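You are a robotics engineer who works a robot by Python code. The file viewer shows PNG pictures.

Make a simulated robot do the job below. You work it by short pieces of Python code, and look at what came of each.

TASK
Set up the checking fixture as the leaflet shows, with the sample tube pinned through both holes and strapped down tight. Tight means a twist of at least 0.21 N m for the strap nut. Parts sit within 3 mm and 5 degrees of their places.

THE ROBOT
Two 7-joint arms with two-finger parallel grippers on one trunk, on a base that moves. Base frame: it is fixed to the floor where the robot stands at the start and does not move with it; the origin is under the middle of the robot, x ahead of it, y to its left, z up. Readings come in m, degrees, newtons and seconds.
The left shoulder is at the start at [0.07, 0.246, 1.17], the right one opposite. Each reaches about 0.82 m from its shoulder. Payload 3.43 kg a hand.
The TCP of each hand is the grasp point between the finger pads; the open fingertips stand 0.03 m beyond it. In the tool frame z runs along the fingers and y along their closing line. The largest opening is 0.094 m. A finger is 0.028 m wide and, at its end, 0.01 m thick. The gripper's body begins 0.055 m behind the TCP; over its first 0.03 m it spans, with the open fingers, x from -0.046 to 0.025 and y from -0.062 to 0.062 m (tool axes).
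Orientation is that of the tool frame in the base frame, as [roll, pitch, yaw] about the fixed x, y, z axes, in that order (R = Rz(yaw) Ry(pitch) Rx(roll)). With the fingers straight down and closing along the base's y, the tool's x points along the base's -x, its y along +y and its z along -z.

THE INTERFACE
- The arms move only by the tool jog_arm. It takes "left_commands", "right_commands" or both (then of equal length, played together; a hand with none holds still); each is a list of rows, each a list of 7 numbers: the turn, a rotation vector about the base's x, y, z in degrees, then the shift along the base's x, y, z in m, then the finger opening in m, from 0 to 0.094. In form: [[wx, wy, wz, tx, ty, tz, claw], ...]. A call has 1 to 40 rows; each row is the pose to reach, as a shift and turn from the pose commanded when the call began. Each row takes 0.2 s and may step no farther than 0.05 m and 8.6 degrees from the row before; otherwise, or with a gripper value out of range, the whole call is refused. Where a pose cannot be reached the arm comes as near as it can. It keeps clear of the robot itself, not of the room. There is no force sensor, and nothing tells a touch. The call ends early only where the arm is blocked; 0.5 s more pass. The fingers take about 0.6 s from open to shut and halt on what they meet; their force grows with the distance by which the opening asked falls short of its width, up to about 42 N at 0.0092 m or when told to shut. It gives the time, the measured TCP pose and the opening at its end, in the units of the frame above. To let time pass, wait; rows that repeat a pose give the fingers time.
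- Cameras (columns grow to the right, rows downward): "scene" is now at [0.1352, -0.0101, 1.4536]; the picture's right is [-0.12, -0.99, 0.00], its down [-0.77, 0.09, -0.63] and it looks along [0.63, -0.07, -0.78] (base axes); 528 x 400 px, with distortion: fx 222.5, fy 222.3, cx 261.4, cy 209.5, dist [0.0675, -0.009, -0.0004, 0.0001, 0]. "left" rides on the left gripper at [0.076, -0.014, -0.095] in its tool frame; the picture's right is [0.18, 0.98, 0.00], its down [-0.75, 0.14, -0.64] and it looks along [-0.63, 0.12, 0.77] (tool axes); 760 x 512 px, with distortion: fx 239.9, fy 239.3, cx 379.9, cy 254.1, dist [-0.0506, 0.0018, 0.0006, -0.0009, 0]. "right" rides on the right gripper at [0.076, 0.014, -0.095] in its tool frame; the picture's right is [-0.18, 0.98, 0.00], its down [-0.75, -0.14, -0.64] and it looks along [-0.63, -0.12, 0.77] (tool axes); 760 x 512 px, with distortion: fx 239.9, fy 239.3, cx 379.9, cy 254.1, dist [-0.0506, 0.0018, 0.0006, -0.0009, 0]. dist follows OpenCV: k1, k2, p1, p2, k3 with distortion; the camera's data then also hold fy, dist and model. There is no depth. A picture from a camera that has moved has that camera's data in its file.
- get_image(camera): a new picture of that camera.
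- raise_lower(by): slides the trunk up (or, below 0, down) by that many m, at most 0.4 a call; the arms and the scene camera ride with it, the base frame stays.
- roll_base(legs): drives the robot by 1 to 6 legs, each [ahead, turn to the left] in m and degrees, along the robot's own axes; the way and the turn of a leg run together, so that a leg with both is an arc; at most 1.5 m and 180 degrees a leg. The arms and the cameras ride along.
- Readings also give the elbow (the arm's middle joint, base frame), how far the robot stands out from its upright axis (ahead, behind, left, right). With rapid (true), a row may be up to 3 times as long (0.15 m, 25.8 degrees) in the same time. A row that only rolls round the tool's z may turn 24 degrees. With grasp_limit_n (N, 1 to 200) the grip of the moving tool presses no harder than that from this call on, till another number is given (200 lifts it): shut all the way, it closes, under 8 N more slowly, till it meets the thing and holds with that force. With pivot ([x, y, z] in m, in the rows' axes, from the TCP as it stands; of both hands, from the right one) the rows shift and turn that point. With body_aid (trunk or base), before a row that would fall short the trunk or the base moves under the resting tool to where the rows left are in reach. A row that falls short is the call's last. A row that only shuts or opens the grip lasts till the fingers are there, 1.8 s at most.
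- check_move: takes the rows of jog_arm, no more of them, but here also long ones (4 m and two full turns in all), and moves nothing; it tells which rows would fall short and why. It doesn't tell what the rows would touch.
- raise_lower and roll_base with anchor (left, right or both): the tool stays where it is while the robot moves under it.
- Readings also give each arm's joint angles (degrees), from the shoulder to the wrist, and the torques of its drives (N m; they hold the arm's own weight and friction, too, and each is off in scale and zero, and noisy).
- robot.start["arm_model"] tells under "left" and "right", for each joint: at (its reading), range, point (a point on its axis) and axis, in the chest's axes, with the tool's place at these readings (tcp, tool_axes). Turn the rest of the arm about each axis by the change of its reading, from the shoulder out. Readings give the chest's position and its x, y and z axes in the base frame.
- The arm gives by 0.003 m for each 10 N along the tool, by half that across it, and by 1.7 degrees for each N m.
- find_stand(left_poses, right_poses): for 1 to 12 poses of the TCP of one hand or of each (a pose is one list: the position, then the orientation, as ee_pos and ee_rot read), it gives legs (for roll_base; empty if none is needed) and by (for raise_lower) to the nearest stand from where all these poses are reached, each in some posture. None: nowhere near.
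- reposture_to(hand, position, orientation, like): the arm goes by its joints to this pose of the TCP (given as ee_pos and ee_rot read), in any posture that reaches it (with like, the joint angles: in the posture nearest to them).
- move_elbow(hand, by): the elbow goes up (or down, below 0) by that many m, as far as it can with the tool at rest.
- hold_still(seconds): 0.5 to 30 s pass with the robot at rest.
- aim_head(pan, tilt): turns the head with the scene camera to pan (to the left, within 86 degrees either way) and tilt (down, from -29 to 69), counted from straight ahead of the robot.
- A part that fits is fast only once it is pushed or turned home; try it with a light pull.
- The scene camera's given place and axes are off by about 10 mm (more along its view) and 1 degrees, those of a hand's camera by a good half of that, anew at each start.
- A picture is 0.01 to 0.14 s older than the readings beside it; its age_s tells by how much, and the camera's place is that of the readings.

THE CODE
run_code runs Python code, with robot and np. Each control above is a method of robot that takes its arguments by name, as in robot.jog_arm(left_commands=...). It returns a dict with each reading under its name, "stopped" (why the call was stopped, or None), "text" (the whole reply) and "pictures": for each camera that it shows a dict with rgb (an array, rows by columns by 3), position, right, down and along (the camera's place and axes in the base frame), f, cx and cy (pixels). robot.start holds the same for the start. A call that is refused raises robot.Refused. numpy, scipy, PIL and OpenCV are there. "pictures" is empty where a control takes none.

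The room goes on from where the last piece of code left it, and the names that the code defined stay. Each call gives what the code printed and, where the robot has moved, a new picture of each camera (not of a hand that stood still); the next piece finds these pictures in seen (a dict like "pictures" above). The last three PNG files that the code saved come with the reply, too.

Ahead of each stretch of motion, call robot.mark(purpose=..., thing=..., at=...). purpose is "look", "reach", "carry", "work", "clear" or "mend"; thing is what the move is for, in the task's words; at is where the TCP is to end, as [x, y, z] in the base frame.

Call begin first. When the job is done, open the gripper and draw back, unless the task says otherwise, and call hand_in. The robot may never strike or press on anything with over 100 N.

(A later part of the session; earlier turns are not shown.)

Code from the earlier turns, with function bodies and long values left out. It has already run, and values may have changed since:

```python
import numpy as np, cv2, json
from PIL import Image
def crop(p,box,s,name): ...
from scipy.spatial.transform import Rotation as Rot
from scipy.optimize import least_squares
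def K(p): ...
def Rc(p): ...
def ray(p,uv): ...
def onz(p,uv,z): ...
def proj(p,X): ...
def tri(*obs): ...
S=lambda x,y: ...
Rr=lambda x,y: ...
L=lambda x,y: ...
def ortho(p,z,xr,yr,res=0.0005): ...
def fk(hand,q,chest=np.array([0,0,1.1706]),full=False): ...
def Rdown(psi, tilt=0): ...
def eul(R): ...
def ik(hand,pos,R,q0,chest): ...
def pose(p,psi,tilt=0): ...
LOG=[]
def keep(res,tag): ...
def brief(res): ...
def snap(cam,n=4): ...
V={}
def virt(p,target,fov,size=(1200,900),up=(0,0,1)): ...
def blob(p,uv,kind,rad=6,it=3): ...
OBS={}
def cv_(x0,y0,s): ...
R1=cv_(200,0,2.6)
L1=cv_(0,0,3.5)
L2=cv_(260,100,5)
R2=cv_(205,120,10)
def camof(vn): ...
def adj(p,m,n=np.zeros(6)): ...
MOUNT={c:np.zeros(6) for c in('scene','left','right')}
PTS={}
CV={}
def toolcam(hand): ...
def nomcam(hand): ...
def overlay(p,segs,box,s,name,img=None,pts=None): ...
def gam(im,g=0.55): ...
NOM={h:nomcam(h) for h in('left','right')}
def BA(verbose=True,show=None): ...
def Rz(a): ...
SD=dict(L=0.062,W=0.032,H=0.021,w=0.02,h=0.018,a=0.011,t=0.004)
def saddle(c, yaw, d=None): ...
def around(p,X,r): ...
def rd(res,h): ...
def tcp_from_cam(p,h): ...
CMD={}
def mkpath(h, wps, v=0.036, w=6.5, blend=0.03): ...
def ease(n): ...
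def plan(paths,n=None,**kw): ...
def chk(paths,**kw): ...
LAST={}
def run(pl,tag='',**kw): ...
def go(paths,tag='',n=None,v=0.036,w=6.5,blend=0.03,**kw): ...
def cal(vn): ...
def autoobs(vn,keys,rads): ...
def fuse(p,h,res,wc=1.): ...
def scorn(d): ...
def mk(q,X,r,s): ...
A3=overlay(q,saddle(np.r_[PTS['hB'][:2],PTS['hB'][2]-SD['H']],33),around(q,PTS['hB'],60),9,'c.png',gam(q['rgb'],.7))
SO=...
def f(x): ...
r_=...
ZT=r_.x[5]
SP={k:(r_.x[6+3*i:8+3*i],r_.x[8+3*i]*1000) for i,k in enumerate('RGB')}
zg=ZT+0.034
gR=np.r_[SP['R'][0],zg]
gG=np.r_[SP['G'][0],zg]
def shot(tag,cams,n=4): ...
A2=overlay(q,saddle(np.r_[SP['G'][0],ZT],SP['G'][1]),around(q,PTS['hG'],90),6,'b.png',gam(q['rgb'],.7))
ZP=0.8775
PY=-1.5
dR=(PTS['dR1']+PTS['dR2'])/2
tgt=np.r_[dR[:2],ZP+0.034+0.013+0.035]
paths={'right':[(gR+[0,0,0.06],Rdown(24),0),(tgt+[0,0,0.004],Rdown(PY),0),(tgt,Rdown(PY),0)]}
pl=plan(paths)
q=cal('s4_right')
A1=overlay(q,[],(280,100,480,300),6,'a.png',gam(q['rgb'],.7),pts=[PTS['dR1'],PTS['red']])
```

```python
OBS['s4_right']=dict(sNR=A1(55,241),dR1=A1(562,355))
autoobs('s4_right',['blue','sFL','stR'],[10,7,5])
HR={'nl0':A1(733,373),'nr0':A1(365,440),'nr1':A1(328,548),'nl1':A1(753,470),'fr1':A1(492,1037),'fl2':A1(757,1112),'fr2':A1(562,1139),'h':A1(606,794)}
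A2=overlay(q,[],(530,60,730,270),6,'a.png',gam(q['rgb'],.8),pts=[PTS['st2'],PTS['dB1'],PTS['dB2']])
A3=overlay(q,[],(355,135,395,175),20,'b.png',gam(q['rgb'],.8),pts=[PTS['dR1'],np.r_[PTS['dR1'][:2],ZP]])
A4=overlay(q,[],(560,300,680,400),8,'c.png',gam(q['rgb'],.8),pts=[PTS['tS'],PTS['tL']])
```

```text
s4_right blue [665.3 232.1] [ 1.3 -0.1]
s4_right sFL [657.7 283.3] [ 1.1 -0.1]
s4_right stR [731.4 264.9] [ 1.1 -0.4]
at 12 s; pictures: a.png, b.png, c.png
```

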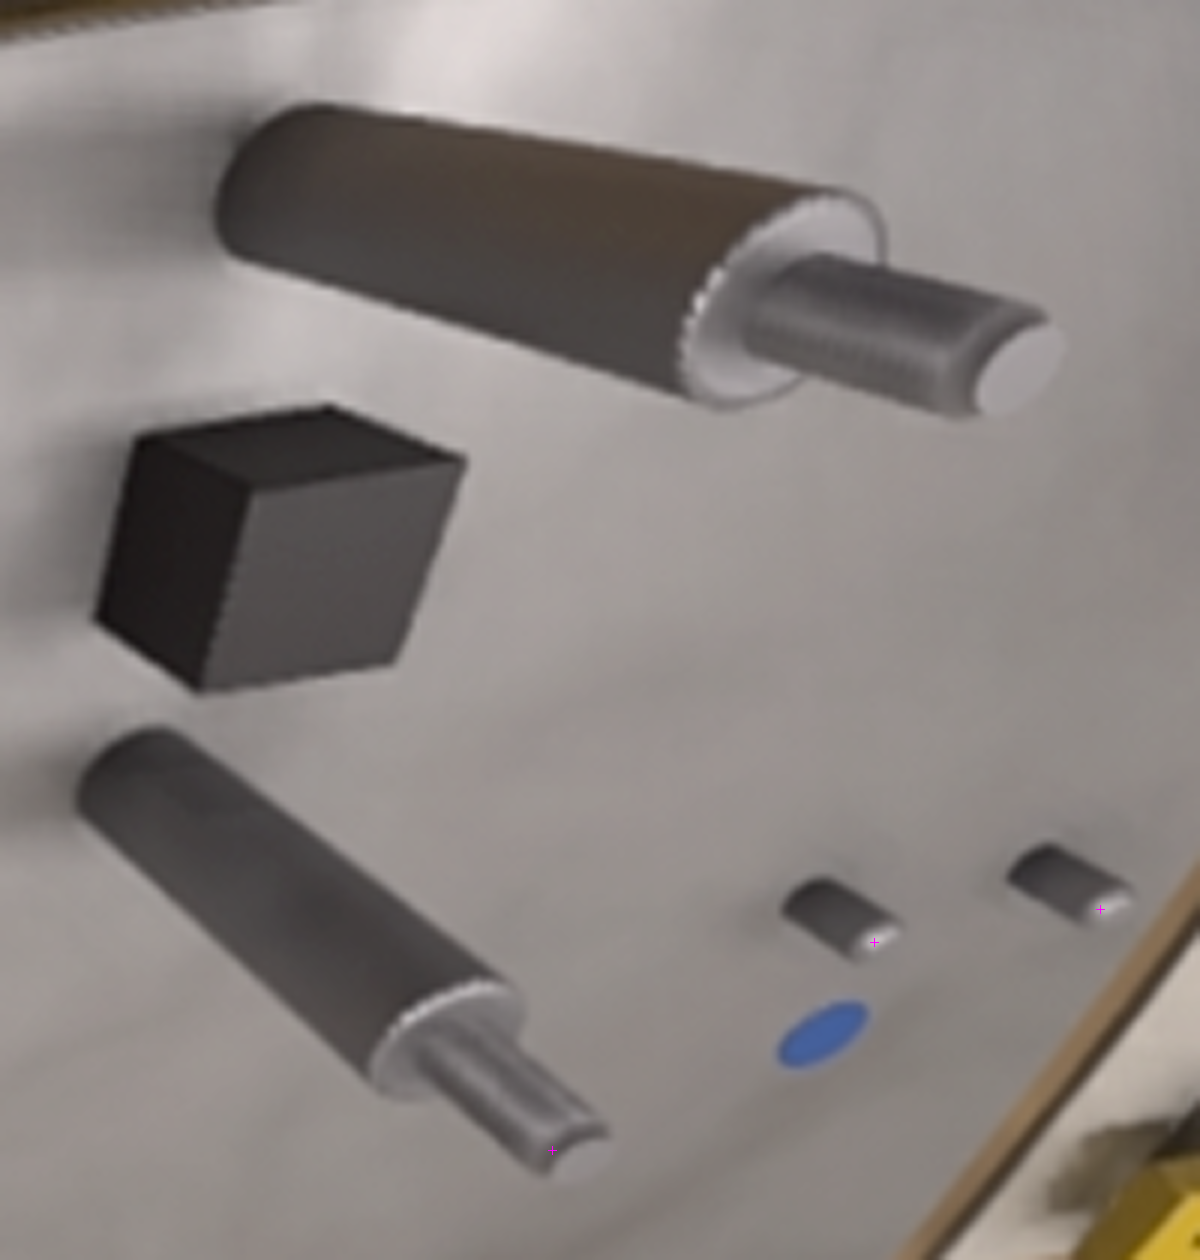

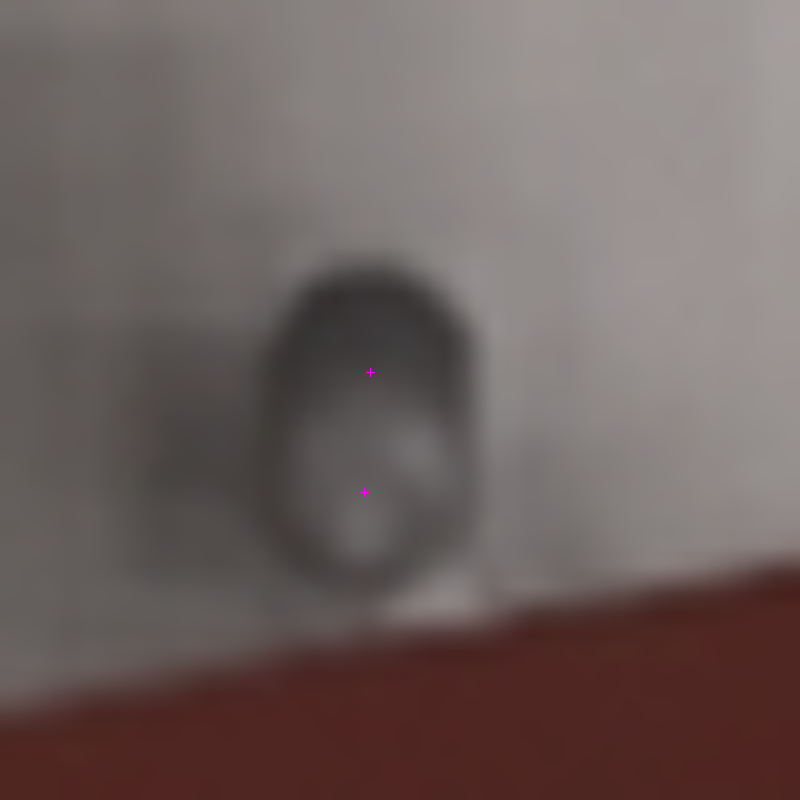

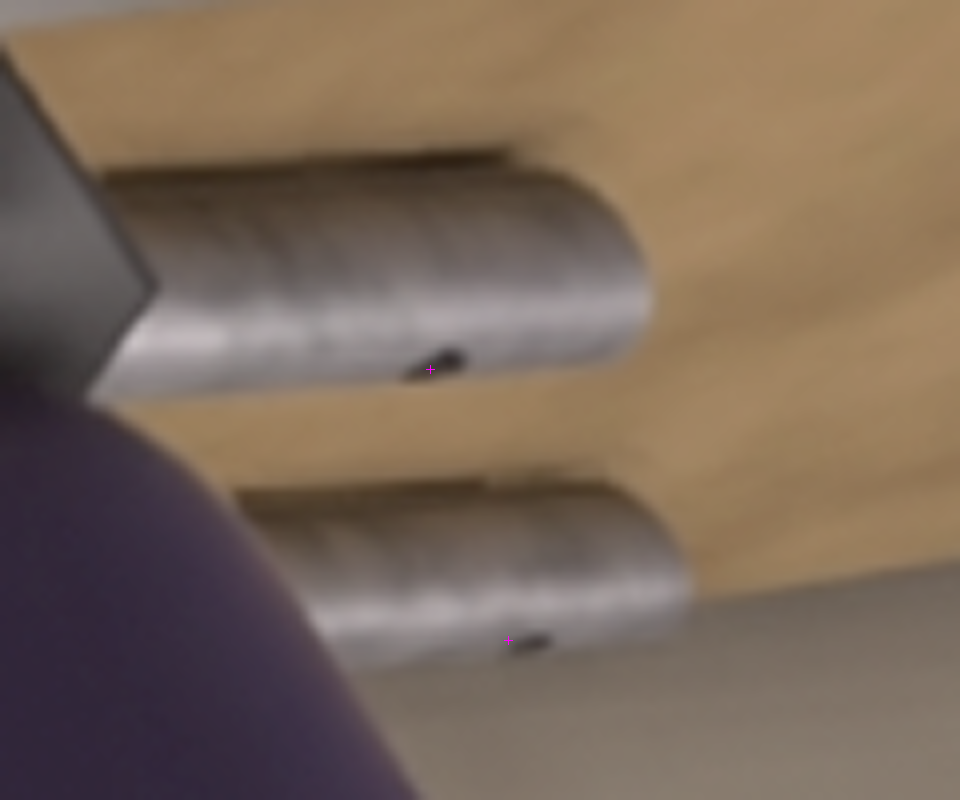

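```python
OBS['s4_right'].update(dR1=A3(364,500),st1=A2(1020,368),st2=A2(579,1157),dB1=A2(883,942),dB2=A2(1113,909),tS=A4(438,367),tL=A4(527,645))
BA(show=['dR1','dR2','dG1','dG2','dB1','dB2','st1','st2','tS','tL','red'])
def truetcp(vn):
    h=camof(vn);q=CV[vn];n=adj(NOM[h],MOUNT[h]);R=Rc(q)@Rc(n).T;return q['position']-R@n['position'],R
def fitsaddle(vn,o,zoff=0.034):
    q=CV[vn];t,Rt=truetcp(vn);C=scorn(SD);R0=Rt@np.diag([-1.,1,-1])
    def f(x):
        c=t+R0@(np.array([0,0,-zoff])+x[:3]);R=R0@Rot.from_rotvec(x[3:]).as_matrix()
        return np.r_[(proj(q,[R@C[j]+c for j in o])-np.array(list(o.values()))).ravel()/0.4,x[2]/0.0008,x[3:]/np.radians(0.4)]
    r=least_squares(f,np.zeros(6),x_scale=1e-3);x=r.x
    c=t+R0@(np.array([0,0,-zoff])+x[:3]);R=R0@Rot.from_rotvec(x[3:]).as_matrix()
    print('in hand mm',x[:3]*1e3,'deg',np.degrees(x[3:]),'res',np.round(r.fun[:-4]*.4,1));print('tcp',t,'bottom centre',c,'rpy',np.round(eul(R),2))
    return c,R
c,R=fitsaddle('s4_right',HR)
dR=(PTS['dR1']+PTS['dR2'])/2;print('target',dR,'delta mm',(dR-c)*1e3,'cmd',CMD['right'][0])
for a,b in(('dR1','dR2'),('dG1','dG2'),('dB1','dB2'),('st1','st2'),('sNL','sFL'),('sNR','sFR')):
    d=PTS[b]-PTS[a];print(a,np.linalg.norm(d),np.degrees(np.arctan2(d[1],d[0])))
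```

```text
g [ 0.0236  0.0217  0.0394 -0.0627  0.0133  0.0474  0.03    0.0001]
scene [ 0.546  -0.5368 -0.1234] [-4.3702  3.2614 10.7168] sd [0.1665 0.1385 0.0903] [1.7149 1.9629 1.4621]
left [ 0.4436  0.1414 -0.0169] [2.4579 2.219  4.7501] sd [0.0918 0.0759 0.0663] [0.2152 0.6085 1.2222]
right [-0.5515  0.0652  0.3606] [-0.1285  2.8849 -1.8473] sd [0.0878 0.0727 0.0661] [0.2409 0.6103 1.2663]
dR1 [ 0.5203 -0.243   0.8908] [0.8 0.5 1.3]
dR2 [ 0.5578 -0.2436  0.8904] [0.8 0.5 1.4]
dG1 [ 0.6724 -0.1266  0.8898] [0.9 0.6 1.4]
dG2 [ 0.7099 -0.1289  0.89  ] [1.  0.8 1.4]
dB1 [0.6203 0.0103 0.8905] [0.9 0.5 1.3]
dB2 [0.6214 0.048  0.8906] [0.9 0.5 1.3]
st1 [ 0.5069 -0.1027  0.9589] [0.8 0.5 1.3]
st2 [ 0.5788 -0.1048  0.9583] [0.8 0.5 1.3]
tS [0.8529 0.0448 0.8954] [1.2 0.7 1.4]
tL [1.0187 0.1368 0.8953] [2.5 1.4 1.7]
red [ 0.5383 -0.2734  0.8776] [0.8 0.5 1.3]
s0_scene {} [ 0.1 -0.1  0.1]
s0_right {} [ 1.   0.4 -0.1]
s0_left {} [-0.5 -0.3  0.3]
s1_scene {} [-0.1  0.1 -0. ]
s1_right {'st2': 0.77} [0.2 0.4 0.7]
s1_left {} [-0.7  0.8  0.4]
s2_right {'hR': 0.78} [-0.2 -0.2 -0.1]
s2_left {} [ 0.1 -0.7 -0.2]
s2_scene {} [ 0.   0.  -0.2]
s4_right {} [ 0.1 -0.4 -0.8]
left {1: 0.65, 3: 0.76} 
right {1: 0.71, 3: 0.71} 
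in hand mm [ 1.1822 -0.1595  0.2373] deg [ 0.0343 -0.0315 -0.1895] res [-0.4 -0.3  0.1 -0.   0.5 -0.2 -0.2  0.2  0.3 -0.2  0.6  0.2 -0.6 -0.  -0.4  0.3]
tcp [ 0.5401 -0.2427  0.9596] bottom centre [ 0.5414 -0.2429  0.9258] rpy [ 0.07 -0.17 -1.74]
target [ 0.5391 -0.2433  0.8906] delta mm [ -2.3225  -0.4056 -35.2322] cmd [ 0.539  -0.2433  0.9595]
dR1 0.03759247088026104 -0.8938648488812467
dG1 0.037651579011833684 -3.5147625009506425
dB1 0.03771583324469207 88.29243183389451
st1 0.07190477702055431 -1.652671057827321
sNL 0.22979864198237504 -1.5184086151322
sNR 0.2294033979180741 -1.5296467755216294
at 12 s; pictures: none, as the robot has not moved
```

```python
t=CMD['right'][0]+np.array([-0.0019,-0.0004,-0.033])
res=go({'right':[(t,Rdown(PY+0.2),0)]},'near_r',v=0.015);shot('s5',['right'])
q=cal('s5_right');A1=overlay(q,[],(230,130,450,300),6,'a.png',gam(q['rgb'],.7),pts=[PTS['dR1'],PTS['red'],PTS['sNR']])
A2=overlay(q,[],(560,60,760,300),5,'b.png',gam(q['rgb'],.8),pts=[PTS['st1'],PTS['st2'],PTS['dB1'],PTS['dB2']])
```

```text
right cmd [ 0.5371 -0.2437  0.9265] err mm [1.9 1.9 1.7] rot err [-0.  -0.2 -0.2] grip 0.0352
   q [127.8, 50.0, 42.1, 142.3, -68.5, -72.3, 103.7] tau [10.11, -1.35, 5.71, -0.66, 0.01, 0.1, 0.03]
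t 13.7 stopped None chest [0.2245, -0.0742, 1.1703]
at 14 s; pictures: scene, right, a.png, b.png
```

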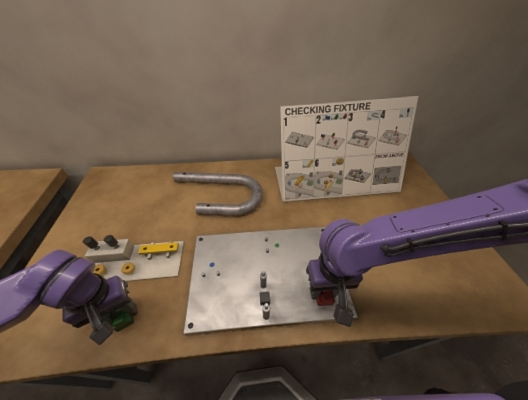

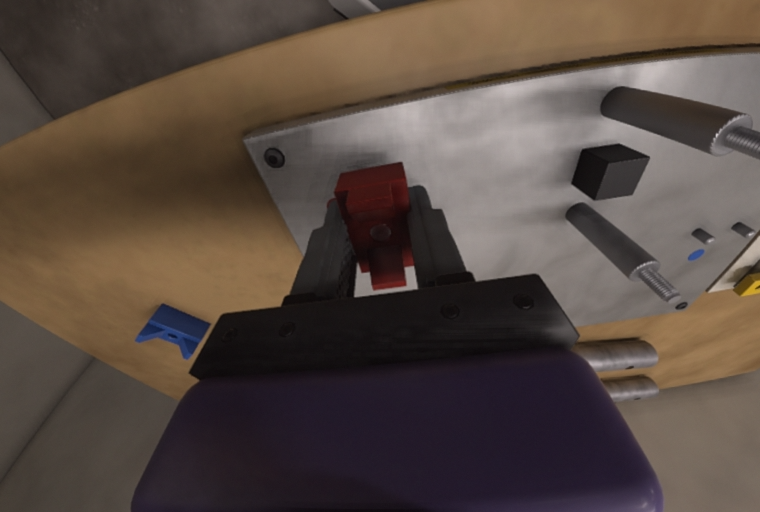

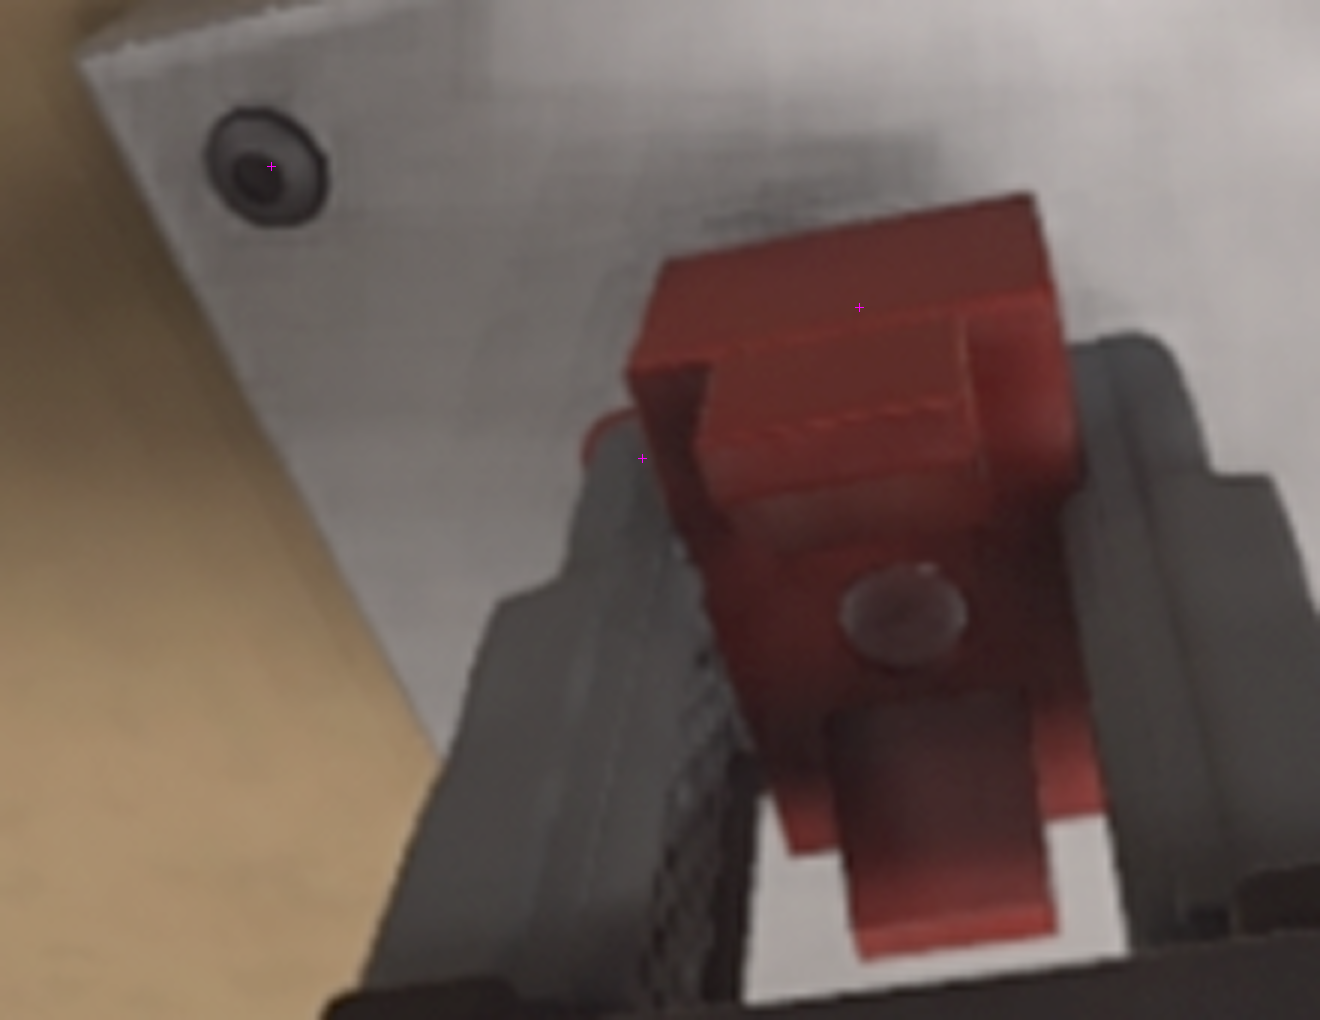

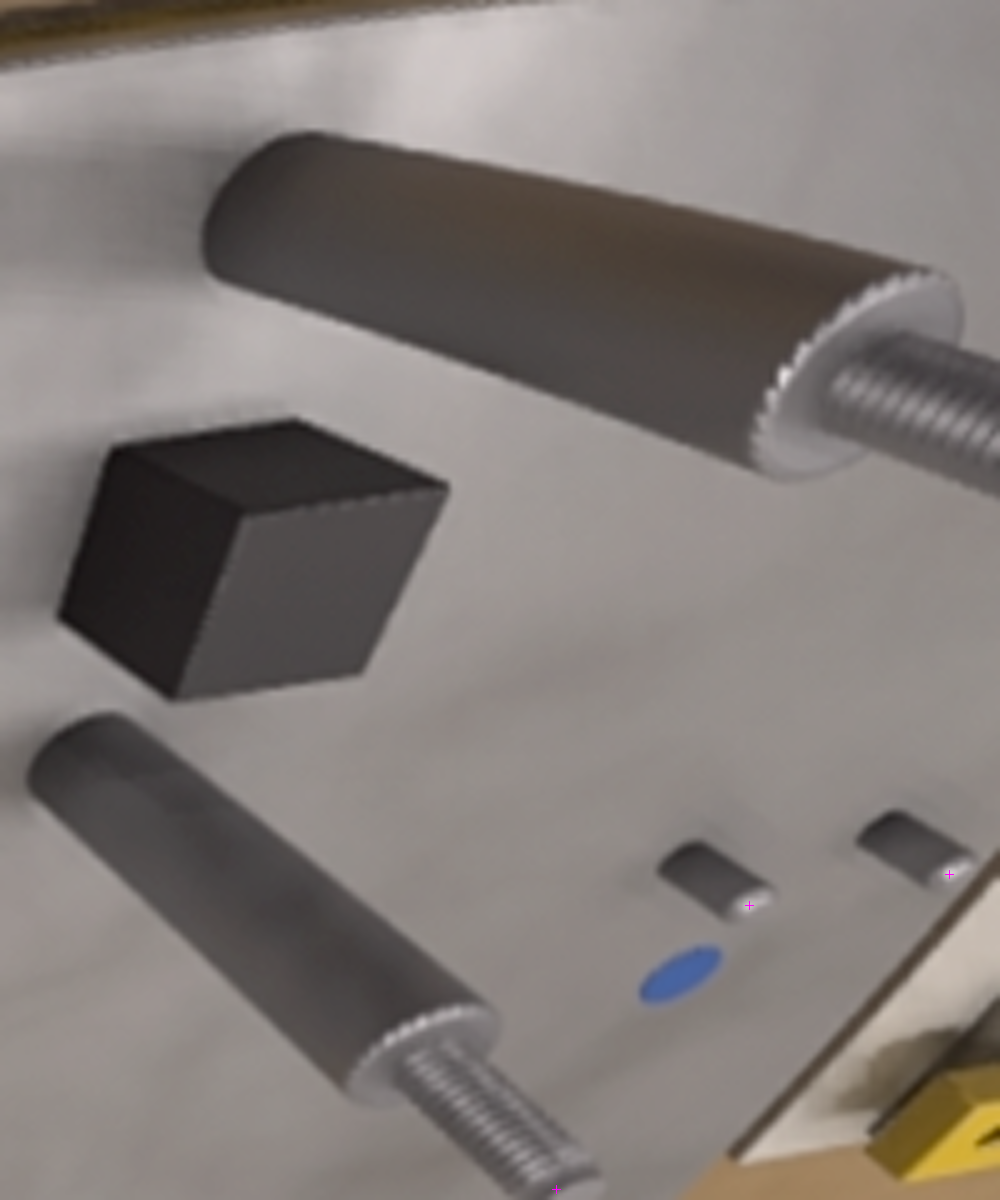

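```python
B4=cv_(530,60,6)
OBS['s4_right'].update(k1=B4(253,490),k2=B4(468,458),k3=B4(395,664),k4=B4(199,694),k5=B4(137,438),k6=B4(93,618))
OBS['s5_right']=dict(sNR=A1(267,167),dB1=A2(753,904),dB2=A2(957,872),k1=A2(243,518),k2=A2(451,485),k3=A2(361,673),k4=A2(174,701),k5=A2(112,448),k6=A2(56,617))
OBS['s1_left'].update(k4=L1(808,375),k1=L1(803,305),k3=L1(873,389),k2=L1(862,315))
OBS['s1_right'].update(k1=R1(775,102),k2=R1(829,96),k3=R1(822,156),k4=R1(772,163))
autoobs('s5_right',['blue','sFL'],[11,7])
BA(show=['dR1','dR2','k1','k2','k3','k4','k5','k6'])
c,R=fitsaddle('s5_right',HR)
dR=(PTS['dR1']+PTS['dR2'])/2;print('target',dR,'delta mm',(dR-c)*1e3,'cmd',CMD['right'][0])
```

```text
s5_right blue [694.4 254.6] [ 1.2 -0.1]
s5_right sFL [680.  305.4] [ 1.2 -0. ]
g [ 0.0237  0.0216  0.0393 -0.0627  0.0133  0.0474  0.03    0.0001]
scene [ 0.525  -0.5277 -0.1383] [-4.471   3.0302 10.6856] sd [0.1658 0.1379 0.0898] [1.7085 1.9559 1.449 ]
left [ 0.4578  0.1293 -0.0235] [2.4821 2.2447 4.7521] sd [0.0901 0.0747 0.0655] [0.2132 0.6074 1.2111]
right [-0.5488  0.0642  0.3621] [-0.1361  2.8963 -1.8371] sd [0.0853 0.0709 0.0643] [0.2377 0.6086 1.2537]
dR1 [ 0.5202 -0.243   0.891 ] [0.8 0.4 1.3]
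dR2 [ 0.5578 -0.2436  0.8906] [0.8 0.5 1.3]
k1 [ 0.531  -0.1151  0.9013] [0.8 0.4 1.4]
k2 [ 0.5309 -0.093   0.9025] [0.8 0.5 1.3]
k3 [ 0.5544 -0.0925  0.9014] [0.8 0.4 1.3]
k4 [ 0.5535 -0.1158  0.902 ] [0.8 0.4 1.3]
k5 [ 0.5312 -0.1149  0.8787] [1.4 1.9 2.9]
k6 [ 0.5529 -0.1164  0.8795] [1.7 1.9 2.9]
s0_scene {} [ 0.1 -0.1  0.1]
s0_right {} [ 0.9  0.4 -0. ]
s0_left {} [-0.5 -0.3  0.3]
s1_scene {} [-0.1  0.1 -0.1]
s1_right {'st2': 0.92, 'k1': 0.66, 'k2': 1.01} [0.1 0.3 0.7]
s1_left {'hR': 0.63} [-0.6  0.8  0.4]
s2_right {'hR': 0.79} [-0.2 -0.2  0. ]
s2_left {} [-0.  -0.8 -0.1]
s2_scene {} [ 0.   0.  -0.2]
s4_right {} [ 0.1 -0.3 -0.6]
s5_right {} [ 0.2 -0.  -0.5]
left {1: 0.66, 3: 0.78} 
right {1: 0.72, 3: 0.72} 
in hand mm [ 1.1896 -0.1704  0.2334] deg [ 0.035  -0.0301 -0.191 ] res [-0.4 -0.3  0.1 -0.   0.5 -0.2 -0.2  0.2  0.3 -0.2  0.6  0.2 -0.6 -0.  -0.4  0.3]
tcp [ 0.5386 -0.2428  0.927 ] bottom centre [ 0.5399 -0.243   0.8932] rpy [ 0.03 -0.16 -1.7 ]
target [ 0.539  -0.2433  0.8908] delta mm [-0.9208 -0.3304 -2.4349] cmd [ 0.5371 -0.2437  0.9265]
at 14 s; pictures: none, as the robot has not moved
```

```python
t=CMD['right'][0]+np.array([-0.0008,-0.0003,-0.002]);Rr_=Rdown(PY+0.3)
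res=go({'right':[(t,Rr_,0),(t+[0,0,-0.016],Rr_,0)]},'seat_r',v=0.005,blend=0.001);shot('s6',['right'])
q=cal('s6_right');A1=overlay(q,[],(230,130,450,300),6,'a.png',gam(q['rgb'],.7),pts=[PTS['sNR']])
A2=overlay(q,[],(560,100,760,330),5,'b.png',gam(q['rgb'],.8),pts=[PTS[k] for k in('k1','k2','k3','k4','dB1')])
```

```text
right cmd [ 0.5363 -0.244   0.9085] err mm [2.1 0.9 3.5] rot err [-0.  -0.1  0.1] grip 0.0352
   q [125.4, 48.8, 40.9, 141.6, -72.2, -70.3, 104.1] tau [6.85, -2.5, 3.87, 0.9, 0.21, 0.61, 0.01]
t 15.1 stopped None chest [0.2245, -0.0743, 1.1705]
at 15 s; pictures: scene, right, a.png, b.png
```

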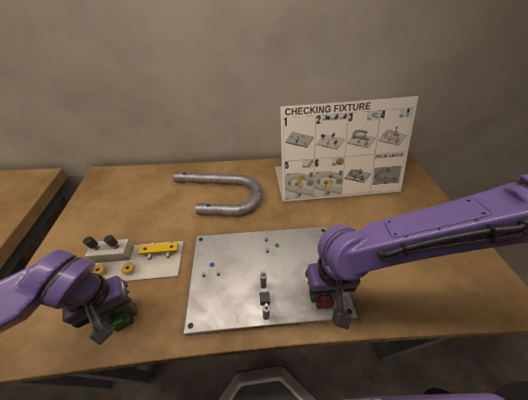

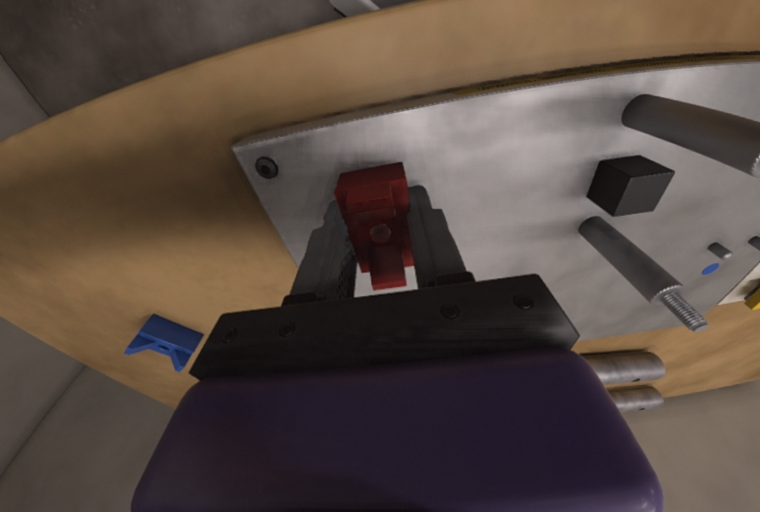

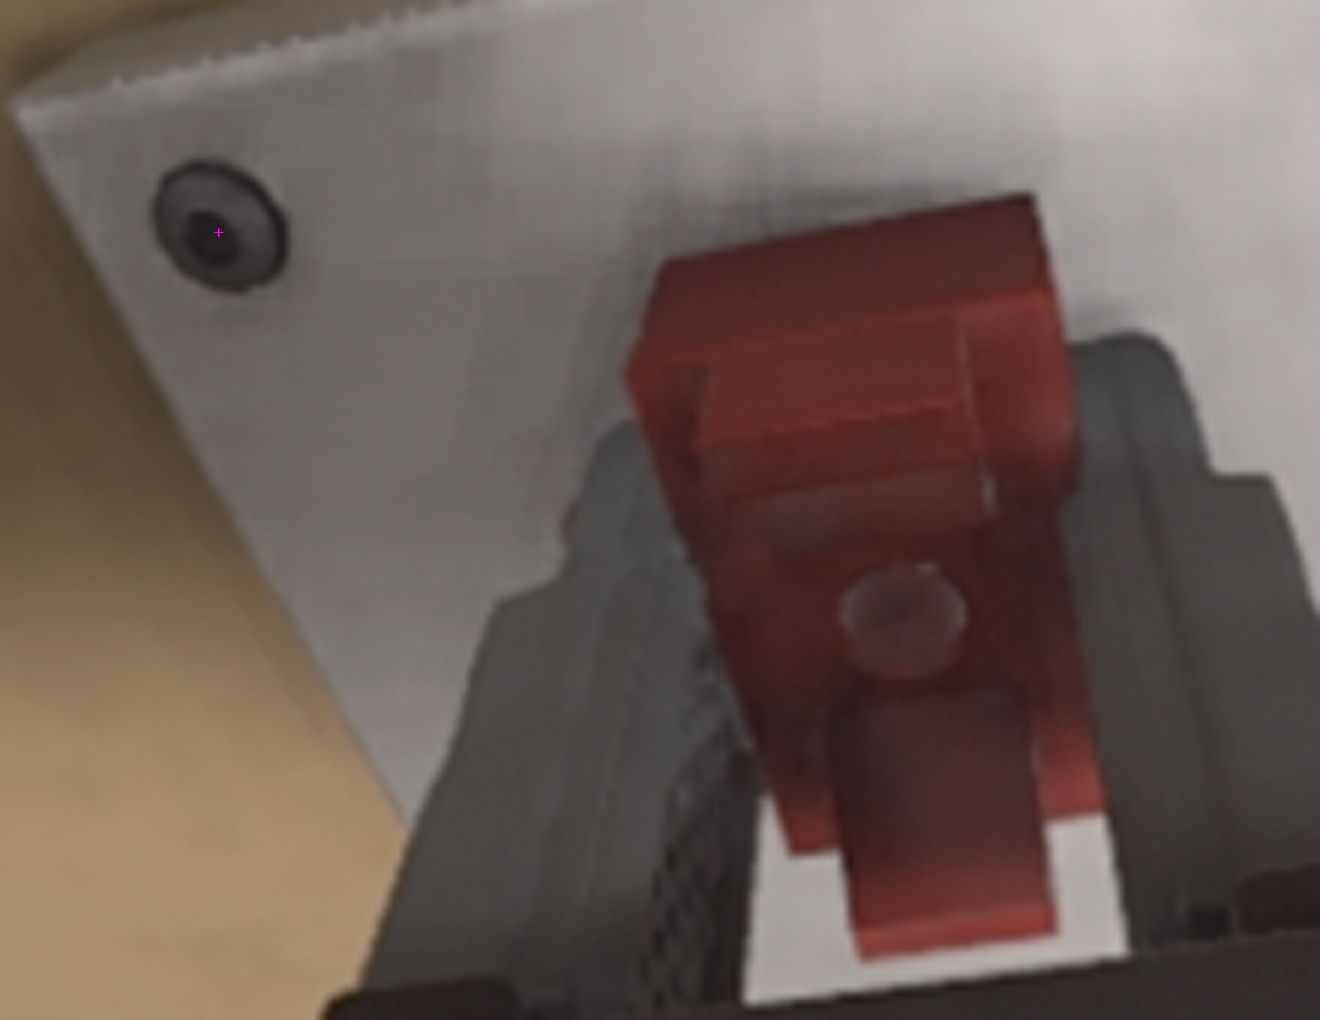

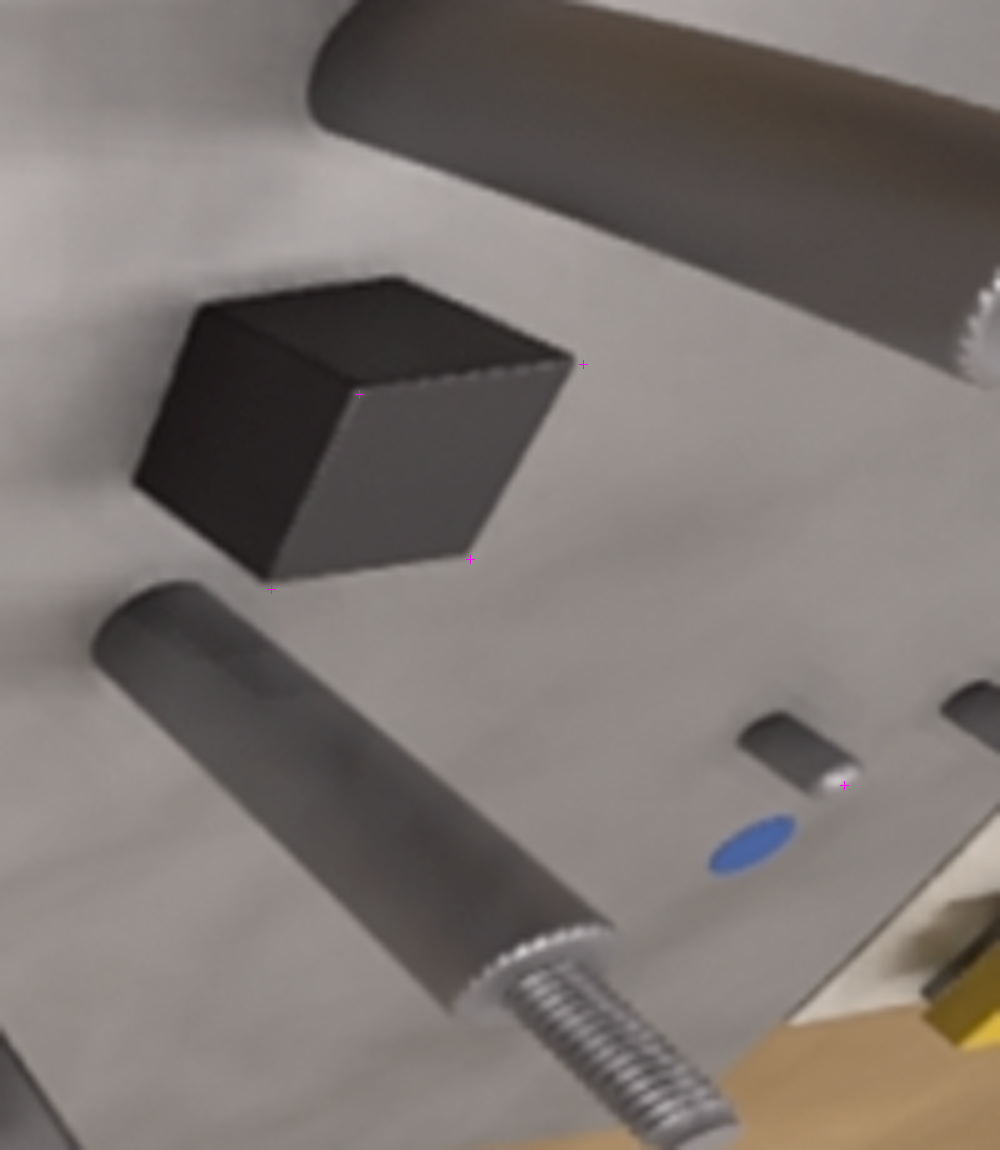

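```python
def pnp(vn,o,sp=0.0012):
    h=camof(vn);X=np.array([PTS[k] for k in o]);uv=np.array(list(o.values()))
    f=lambda n:np.r_[(proj(adj(V[vn],MOUNT[h],n),X)-uv).ravel()/0.35,n[:3]/np.radians(0.1),n[3:]/sp]
    r=least_squares(f,np.zeros(6),x_scale=1e-3,loss='soft_l1',f_scale=2.5);CV[vn]=adj(V[vn],MOUNT[h],r.x)
    print('pnp res',dict(zip(o,np.round(np.linalg.norm(r.fun[:-6].reshape(-1,2),axis=1)*.35,1).tolist())),'shift',np.round(r.x[3:]*1e3,1),np.round(np.degrees(r.x[:3]),2))
pnp('s6_right',dict(sNR=A1(221,226),k1=A2(357,388),k2=A2(579,357),k3=A2(468,552),k4=A2(268,583),k6=A2(131,483),dB1=A2(841,779),blue=A2(752,844)))
c,R=fitsaddle('s6_right',HR);print(ZP)
def force(h,res):
    q=res[h+'_joint angles'];p,Rq,pts,axs=fk(h,q,np.zeros(3),True)
    return np.array([np.r_[np.cross(a,p-pt),a] for a,pt in zip(axs,pts)])
def dF(h,r0,r1):
    J=force(h,r1);d=np.array(r1[h+'_joint torques'])-r0[h+'_joint torques']
    w=1/np.array([.6,.6,.5,.5,.1,.1,.04]);return np.linalg.lstsq(J[:,:3]*w[:,None],d*w,rcond=None)[0]
print('force on world',dF('right',LOG[-2][1],LOG[-1][1]))
```

```text
pnp res {'sNR': 0.1, 'k1': 0.4, 'k2': 0.2, 'k3': 0.2, 'k4': 0.2, 'k6': 0.6, 'dB1': 0.1, 'blue': 0.1} shift [ 0.2 -0.2  0.7] [ 0.03 -0.01 -0.01]
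in hand mm [ 1.1896 -0.1704  0.2334] deg [ 0.035  -0.0301 -0.191 ] res [-0.4 -0.3  0.1 -0.   0.5 -0.2 -0.2  0.2  0.3 -0.2  0.6  0.2 -0.6 -0.  -0.4  0.3]
tcp [ 0.538  -0.2433  0.9112] bottom centre [ 0.5392 -0.2435  0.8774] rpy [ 0.01 -0.07 -1.37]
0.8775
force on world [ -1.2767   2.9979 -11.2757]
at 15 s; pictures: none, as the robot has not moved
```

```python
robot.mark(purpose='clear',thing='red saddle',at=[float(x) for x in CMD['right'][0]+[0,0,0.002]])
res=run({'right':[[0,0,0,0,0,0.002,0.052]]},'open_r')
Rp=Rz(PY)
# plate-frame check of the dowel pairs
for k in('dR1','dR2','dG1','dG2','dB1','dB2','st1','st2','red','green','blue'): print(k,np.round(Rp.T@(PTS[k]-PTS['sNR'])*1e3,1))
dG=(PTS['dG1']+PTS['dG2'])/2
tG=np.r_[dG[:2]+[-0.001,0],ZP+0.034+0.013+0.035];pB=np.r_[SP['B'][0],0.95]
r0=CMD['right'][0]
paths={'right':[(r0+[0,0,0.06],Rdown(PY),0.056),(pB+[-0.01,0.02,0.015],Rdown(30),0.06),(pB,Rdown(SP['B'][1]),0.06)],
       'left':[(gG+[0,0,0.07],Rdown(24),0),(tG+[0,0.02,0.008],Rdown(PY),0),(tG,Rdown(PY),0)]}
pl=plan(paths);print(len(pl['left']),robot.check_move(right_commands=pl['right'],left_commands=pl['left'])['text'])
```

```text
right cmd [ 0.5363 -0.244   0.9105] err mm [0.4 1.4 0.5] rot err [-0.1 -0.1  0.1] grip 0.0522
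   q [125.3, 48.6, 40.8, 141.7, -72.5, -70.1, 104.3] tau [9.84, -1.28, 5.36, -0.51, -0.07, 0.14, -0.02]
t 15.7 stopped None chest [0.2244, -0.0743, 1.1702]
dR1 [21.1 56.8 12.8]
dR2 [58.6 57.2 12.4]
dG1 [170.  177.2  11.8]
dG2 [207.6 175.8  12. ]
dB1 [114.4 312.5  12.5]
dB2 [114.4 350.4  12.6]
st1 [  4.1 196.8  81. ]
st2 [ 75.9 196.6  80.4]
red [39.9 26.9 -0.4]
green [189.6 146.7  -0.4]
blue [144.6 331.4  -0.4]
15 every row is in reach
at 16 s; pictures: scene, right
```

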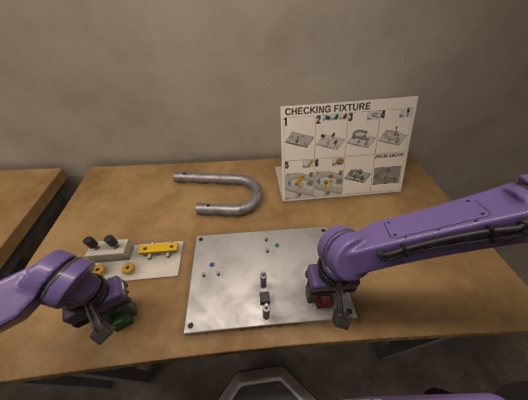

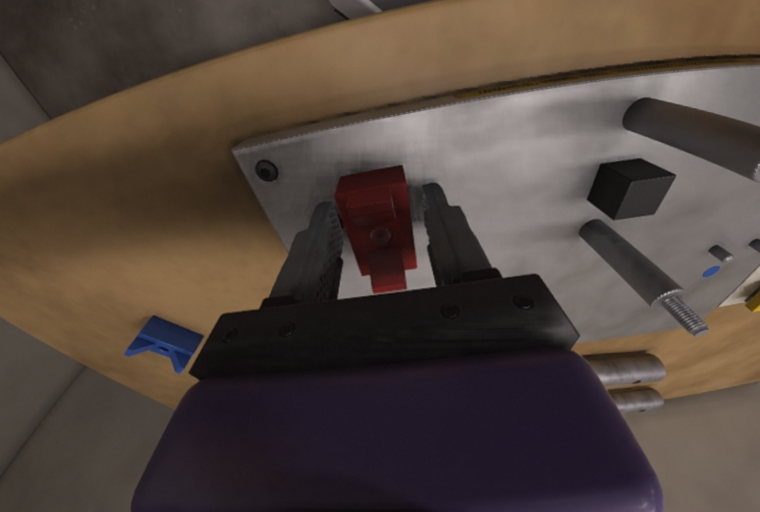

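```python
def plate(x,y,z=0): return np.r_[(PTS['sNR']+Rp@np.array([x,y,0])*1e-3)[:2],ZP+z*1e-3]
robot.mark(purpose='carry',thing='green saddle',at=[float(x) for x in plate(189.6,176.8,34)])
res=run(pl,'pre_place_g');shot('s7',['left','right','scene'])
print(res['left_elbow'],res['right_elbow'])
q=cal('s7_left');A1=overlay(q,[],(280,100,480,310),6,'a.png',gam(q['rgb'],.7),pts=[PTS['dG1'],PTS['green']])
q=cal('s7_right');A2=overlay(q,saddle(np.r_[SP['B'][0],ZT],SP['B'][1]),around(q,PTS['hB'],60),9,'b.png',gam(q['rgb'],.7))
```

```text
right cmd [ 0.6555 -0.5192  0.95  ] err mm [1.2 0.8 0.8] rot err [ 0.14 -0.03 -0.17] grip 0.0599
   q [142.1, 86.5, 31.8, 108.8, -58.4, -100.2, 19.9] tau [9.01, -8.37, 8.35, -0.11, -0.13, 0.03, 0.07]
left cmd [ 0.69   -0.1277  0.9595] err mm [-0.2  0.6 -1.3] rot err [ 0.1 -0.2  0.2] grip 0.0352
   q [107.3, 5.8, 67.9, 86.5, 84.4, 85.3, -131.9] tau [16.55, 1.85, 8.57, -2.02, 0.04, -0.05, 0.02]
t 20.2 stopped None chest [0.2249, -0.0753, 1.1677]
[0.5747, 0.1735, 1.2445] [0.3364, -0.6089, 1.1789]
at 20 s; pictures: scene, right, left, a.png, b.png
```

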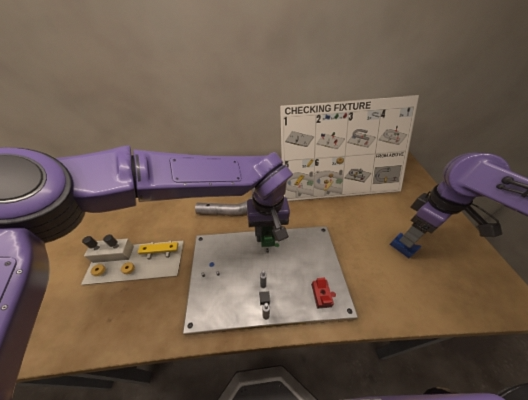

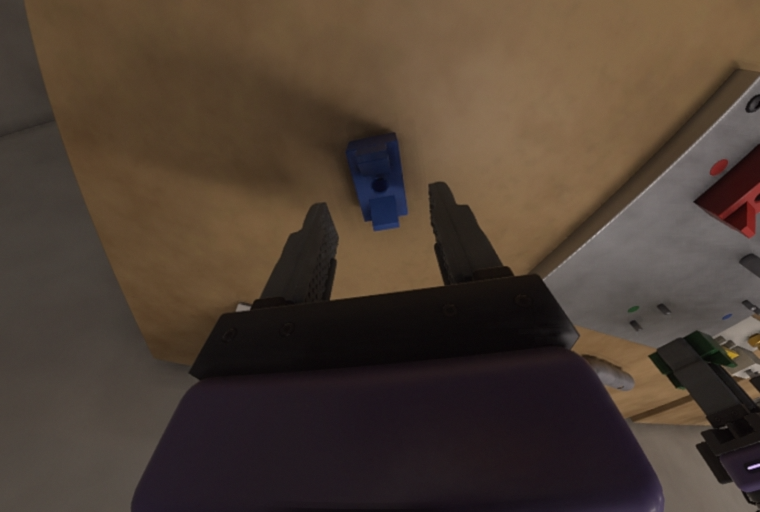

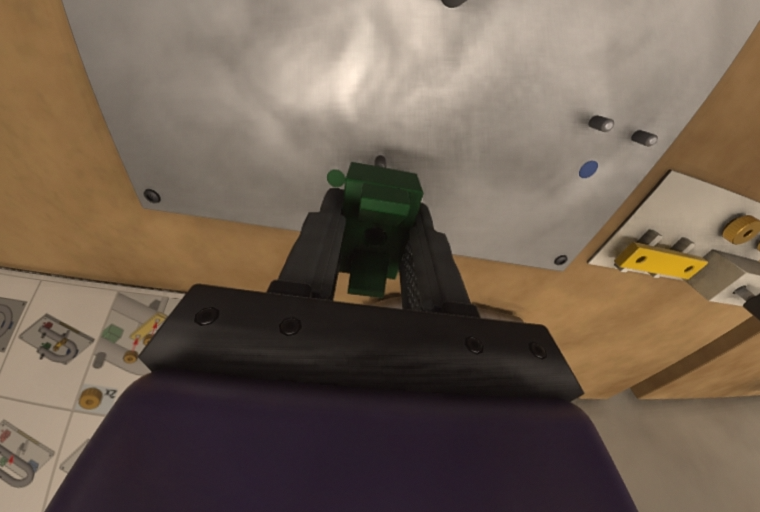

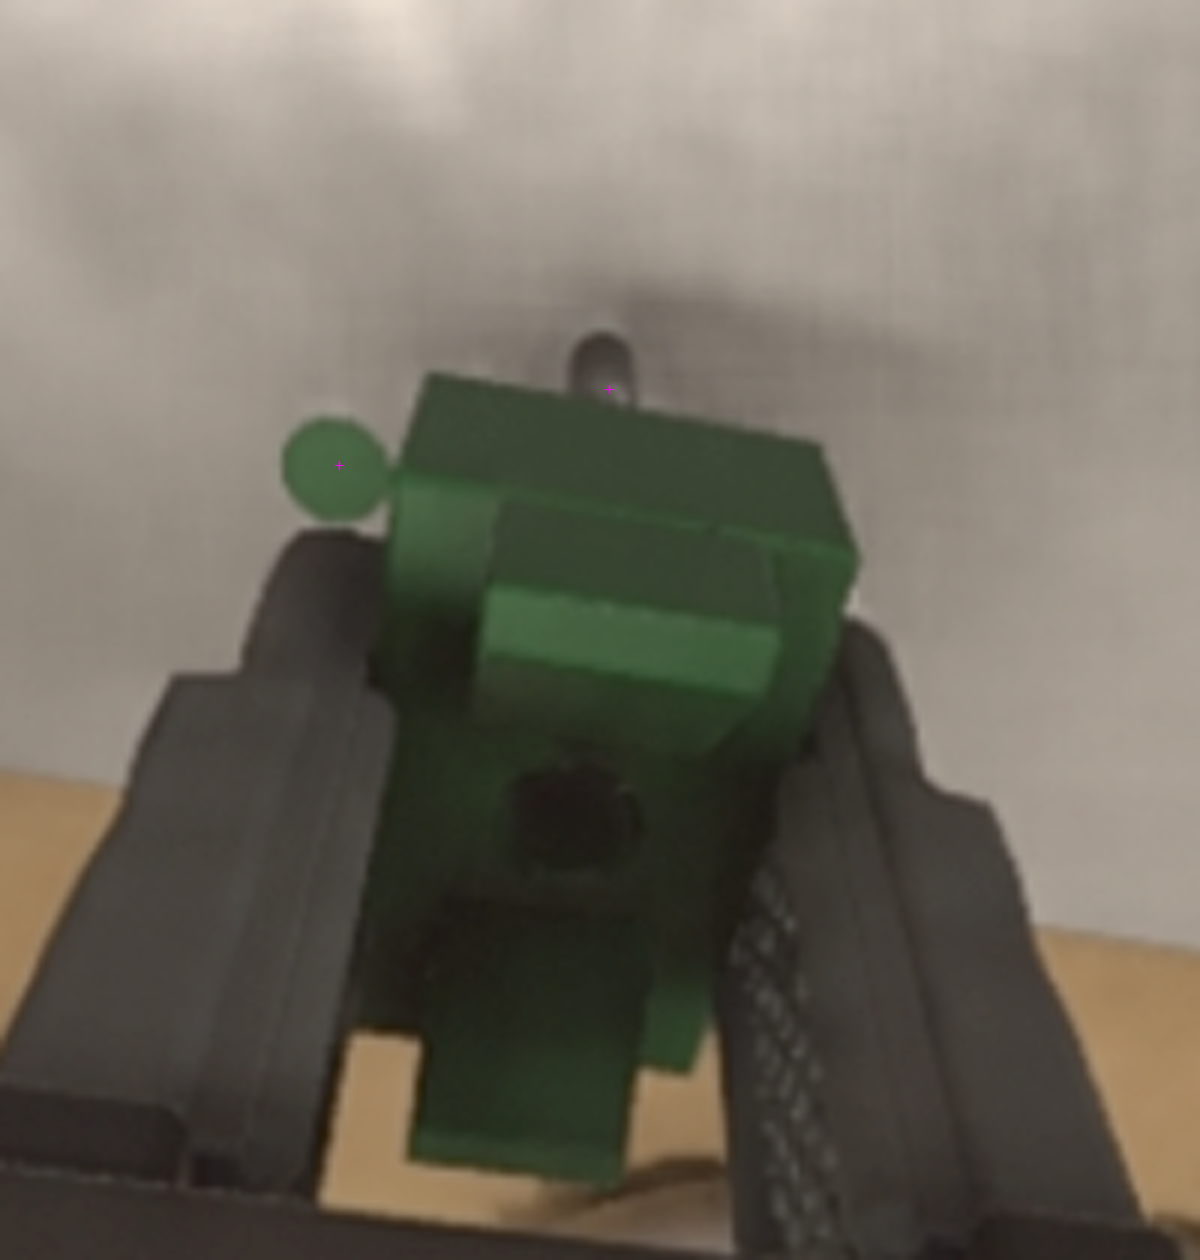

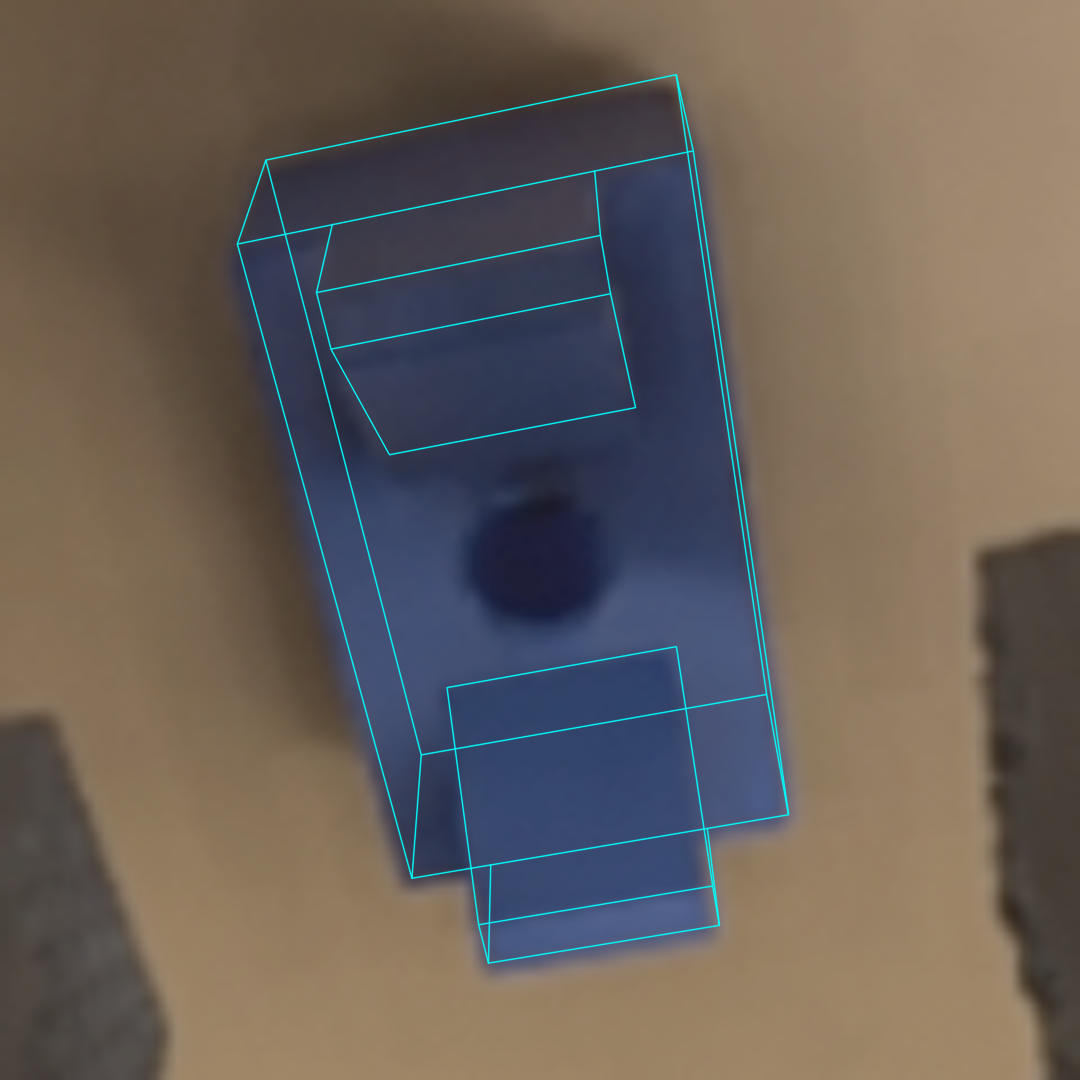

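```python
HG={'nr0':A1(428,372),'nl0':A1(821,444),'nl1':A1(861,556),'nr1':A1(398,468),'fl1':A1(690,1074),'fr2':A1(408,1160),'fl2':A1(620,1187),'nr2':A1(488,586),'nl2':A1(781,630)}
OBS['s7_left']=dict(green=A1(335,468))
autoobs('s7_left',['blue','sFR','sFL','stR','stL'],[14,11,9,6,6])
q=cal('s7_left');A3=overlay(q,[],(570,100,760,320),6,'a.png',gam(q['rgb'],.8),pts=[PTS[k] for k in('dB1','dB2','n1')])
Image.fromarray(virt(V['s7_left'],(0.885,-0.42,0.97),70)).save('b.png')
```

```text
s7_left blue [587.8 167.8] [0.1 1. ]
s7_left sFR [152.1 194.8] [-0.4  0.9]
s7_left sFL [560.5 258.7] [-0.3  1. ]
s7_left stR [640.6 257.9] [-0.1  1.1]
s7_left stL [688.1 267.1] [0.1 1.3]
at 20 s; pictures: a.png, b.png
```

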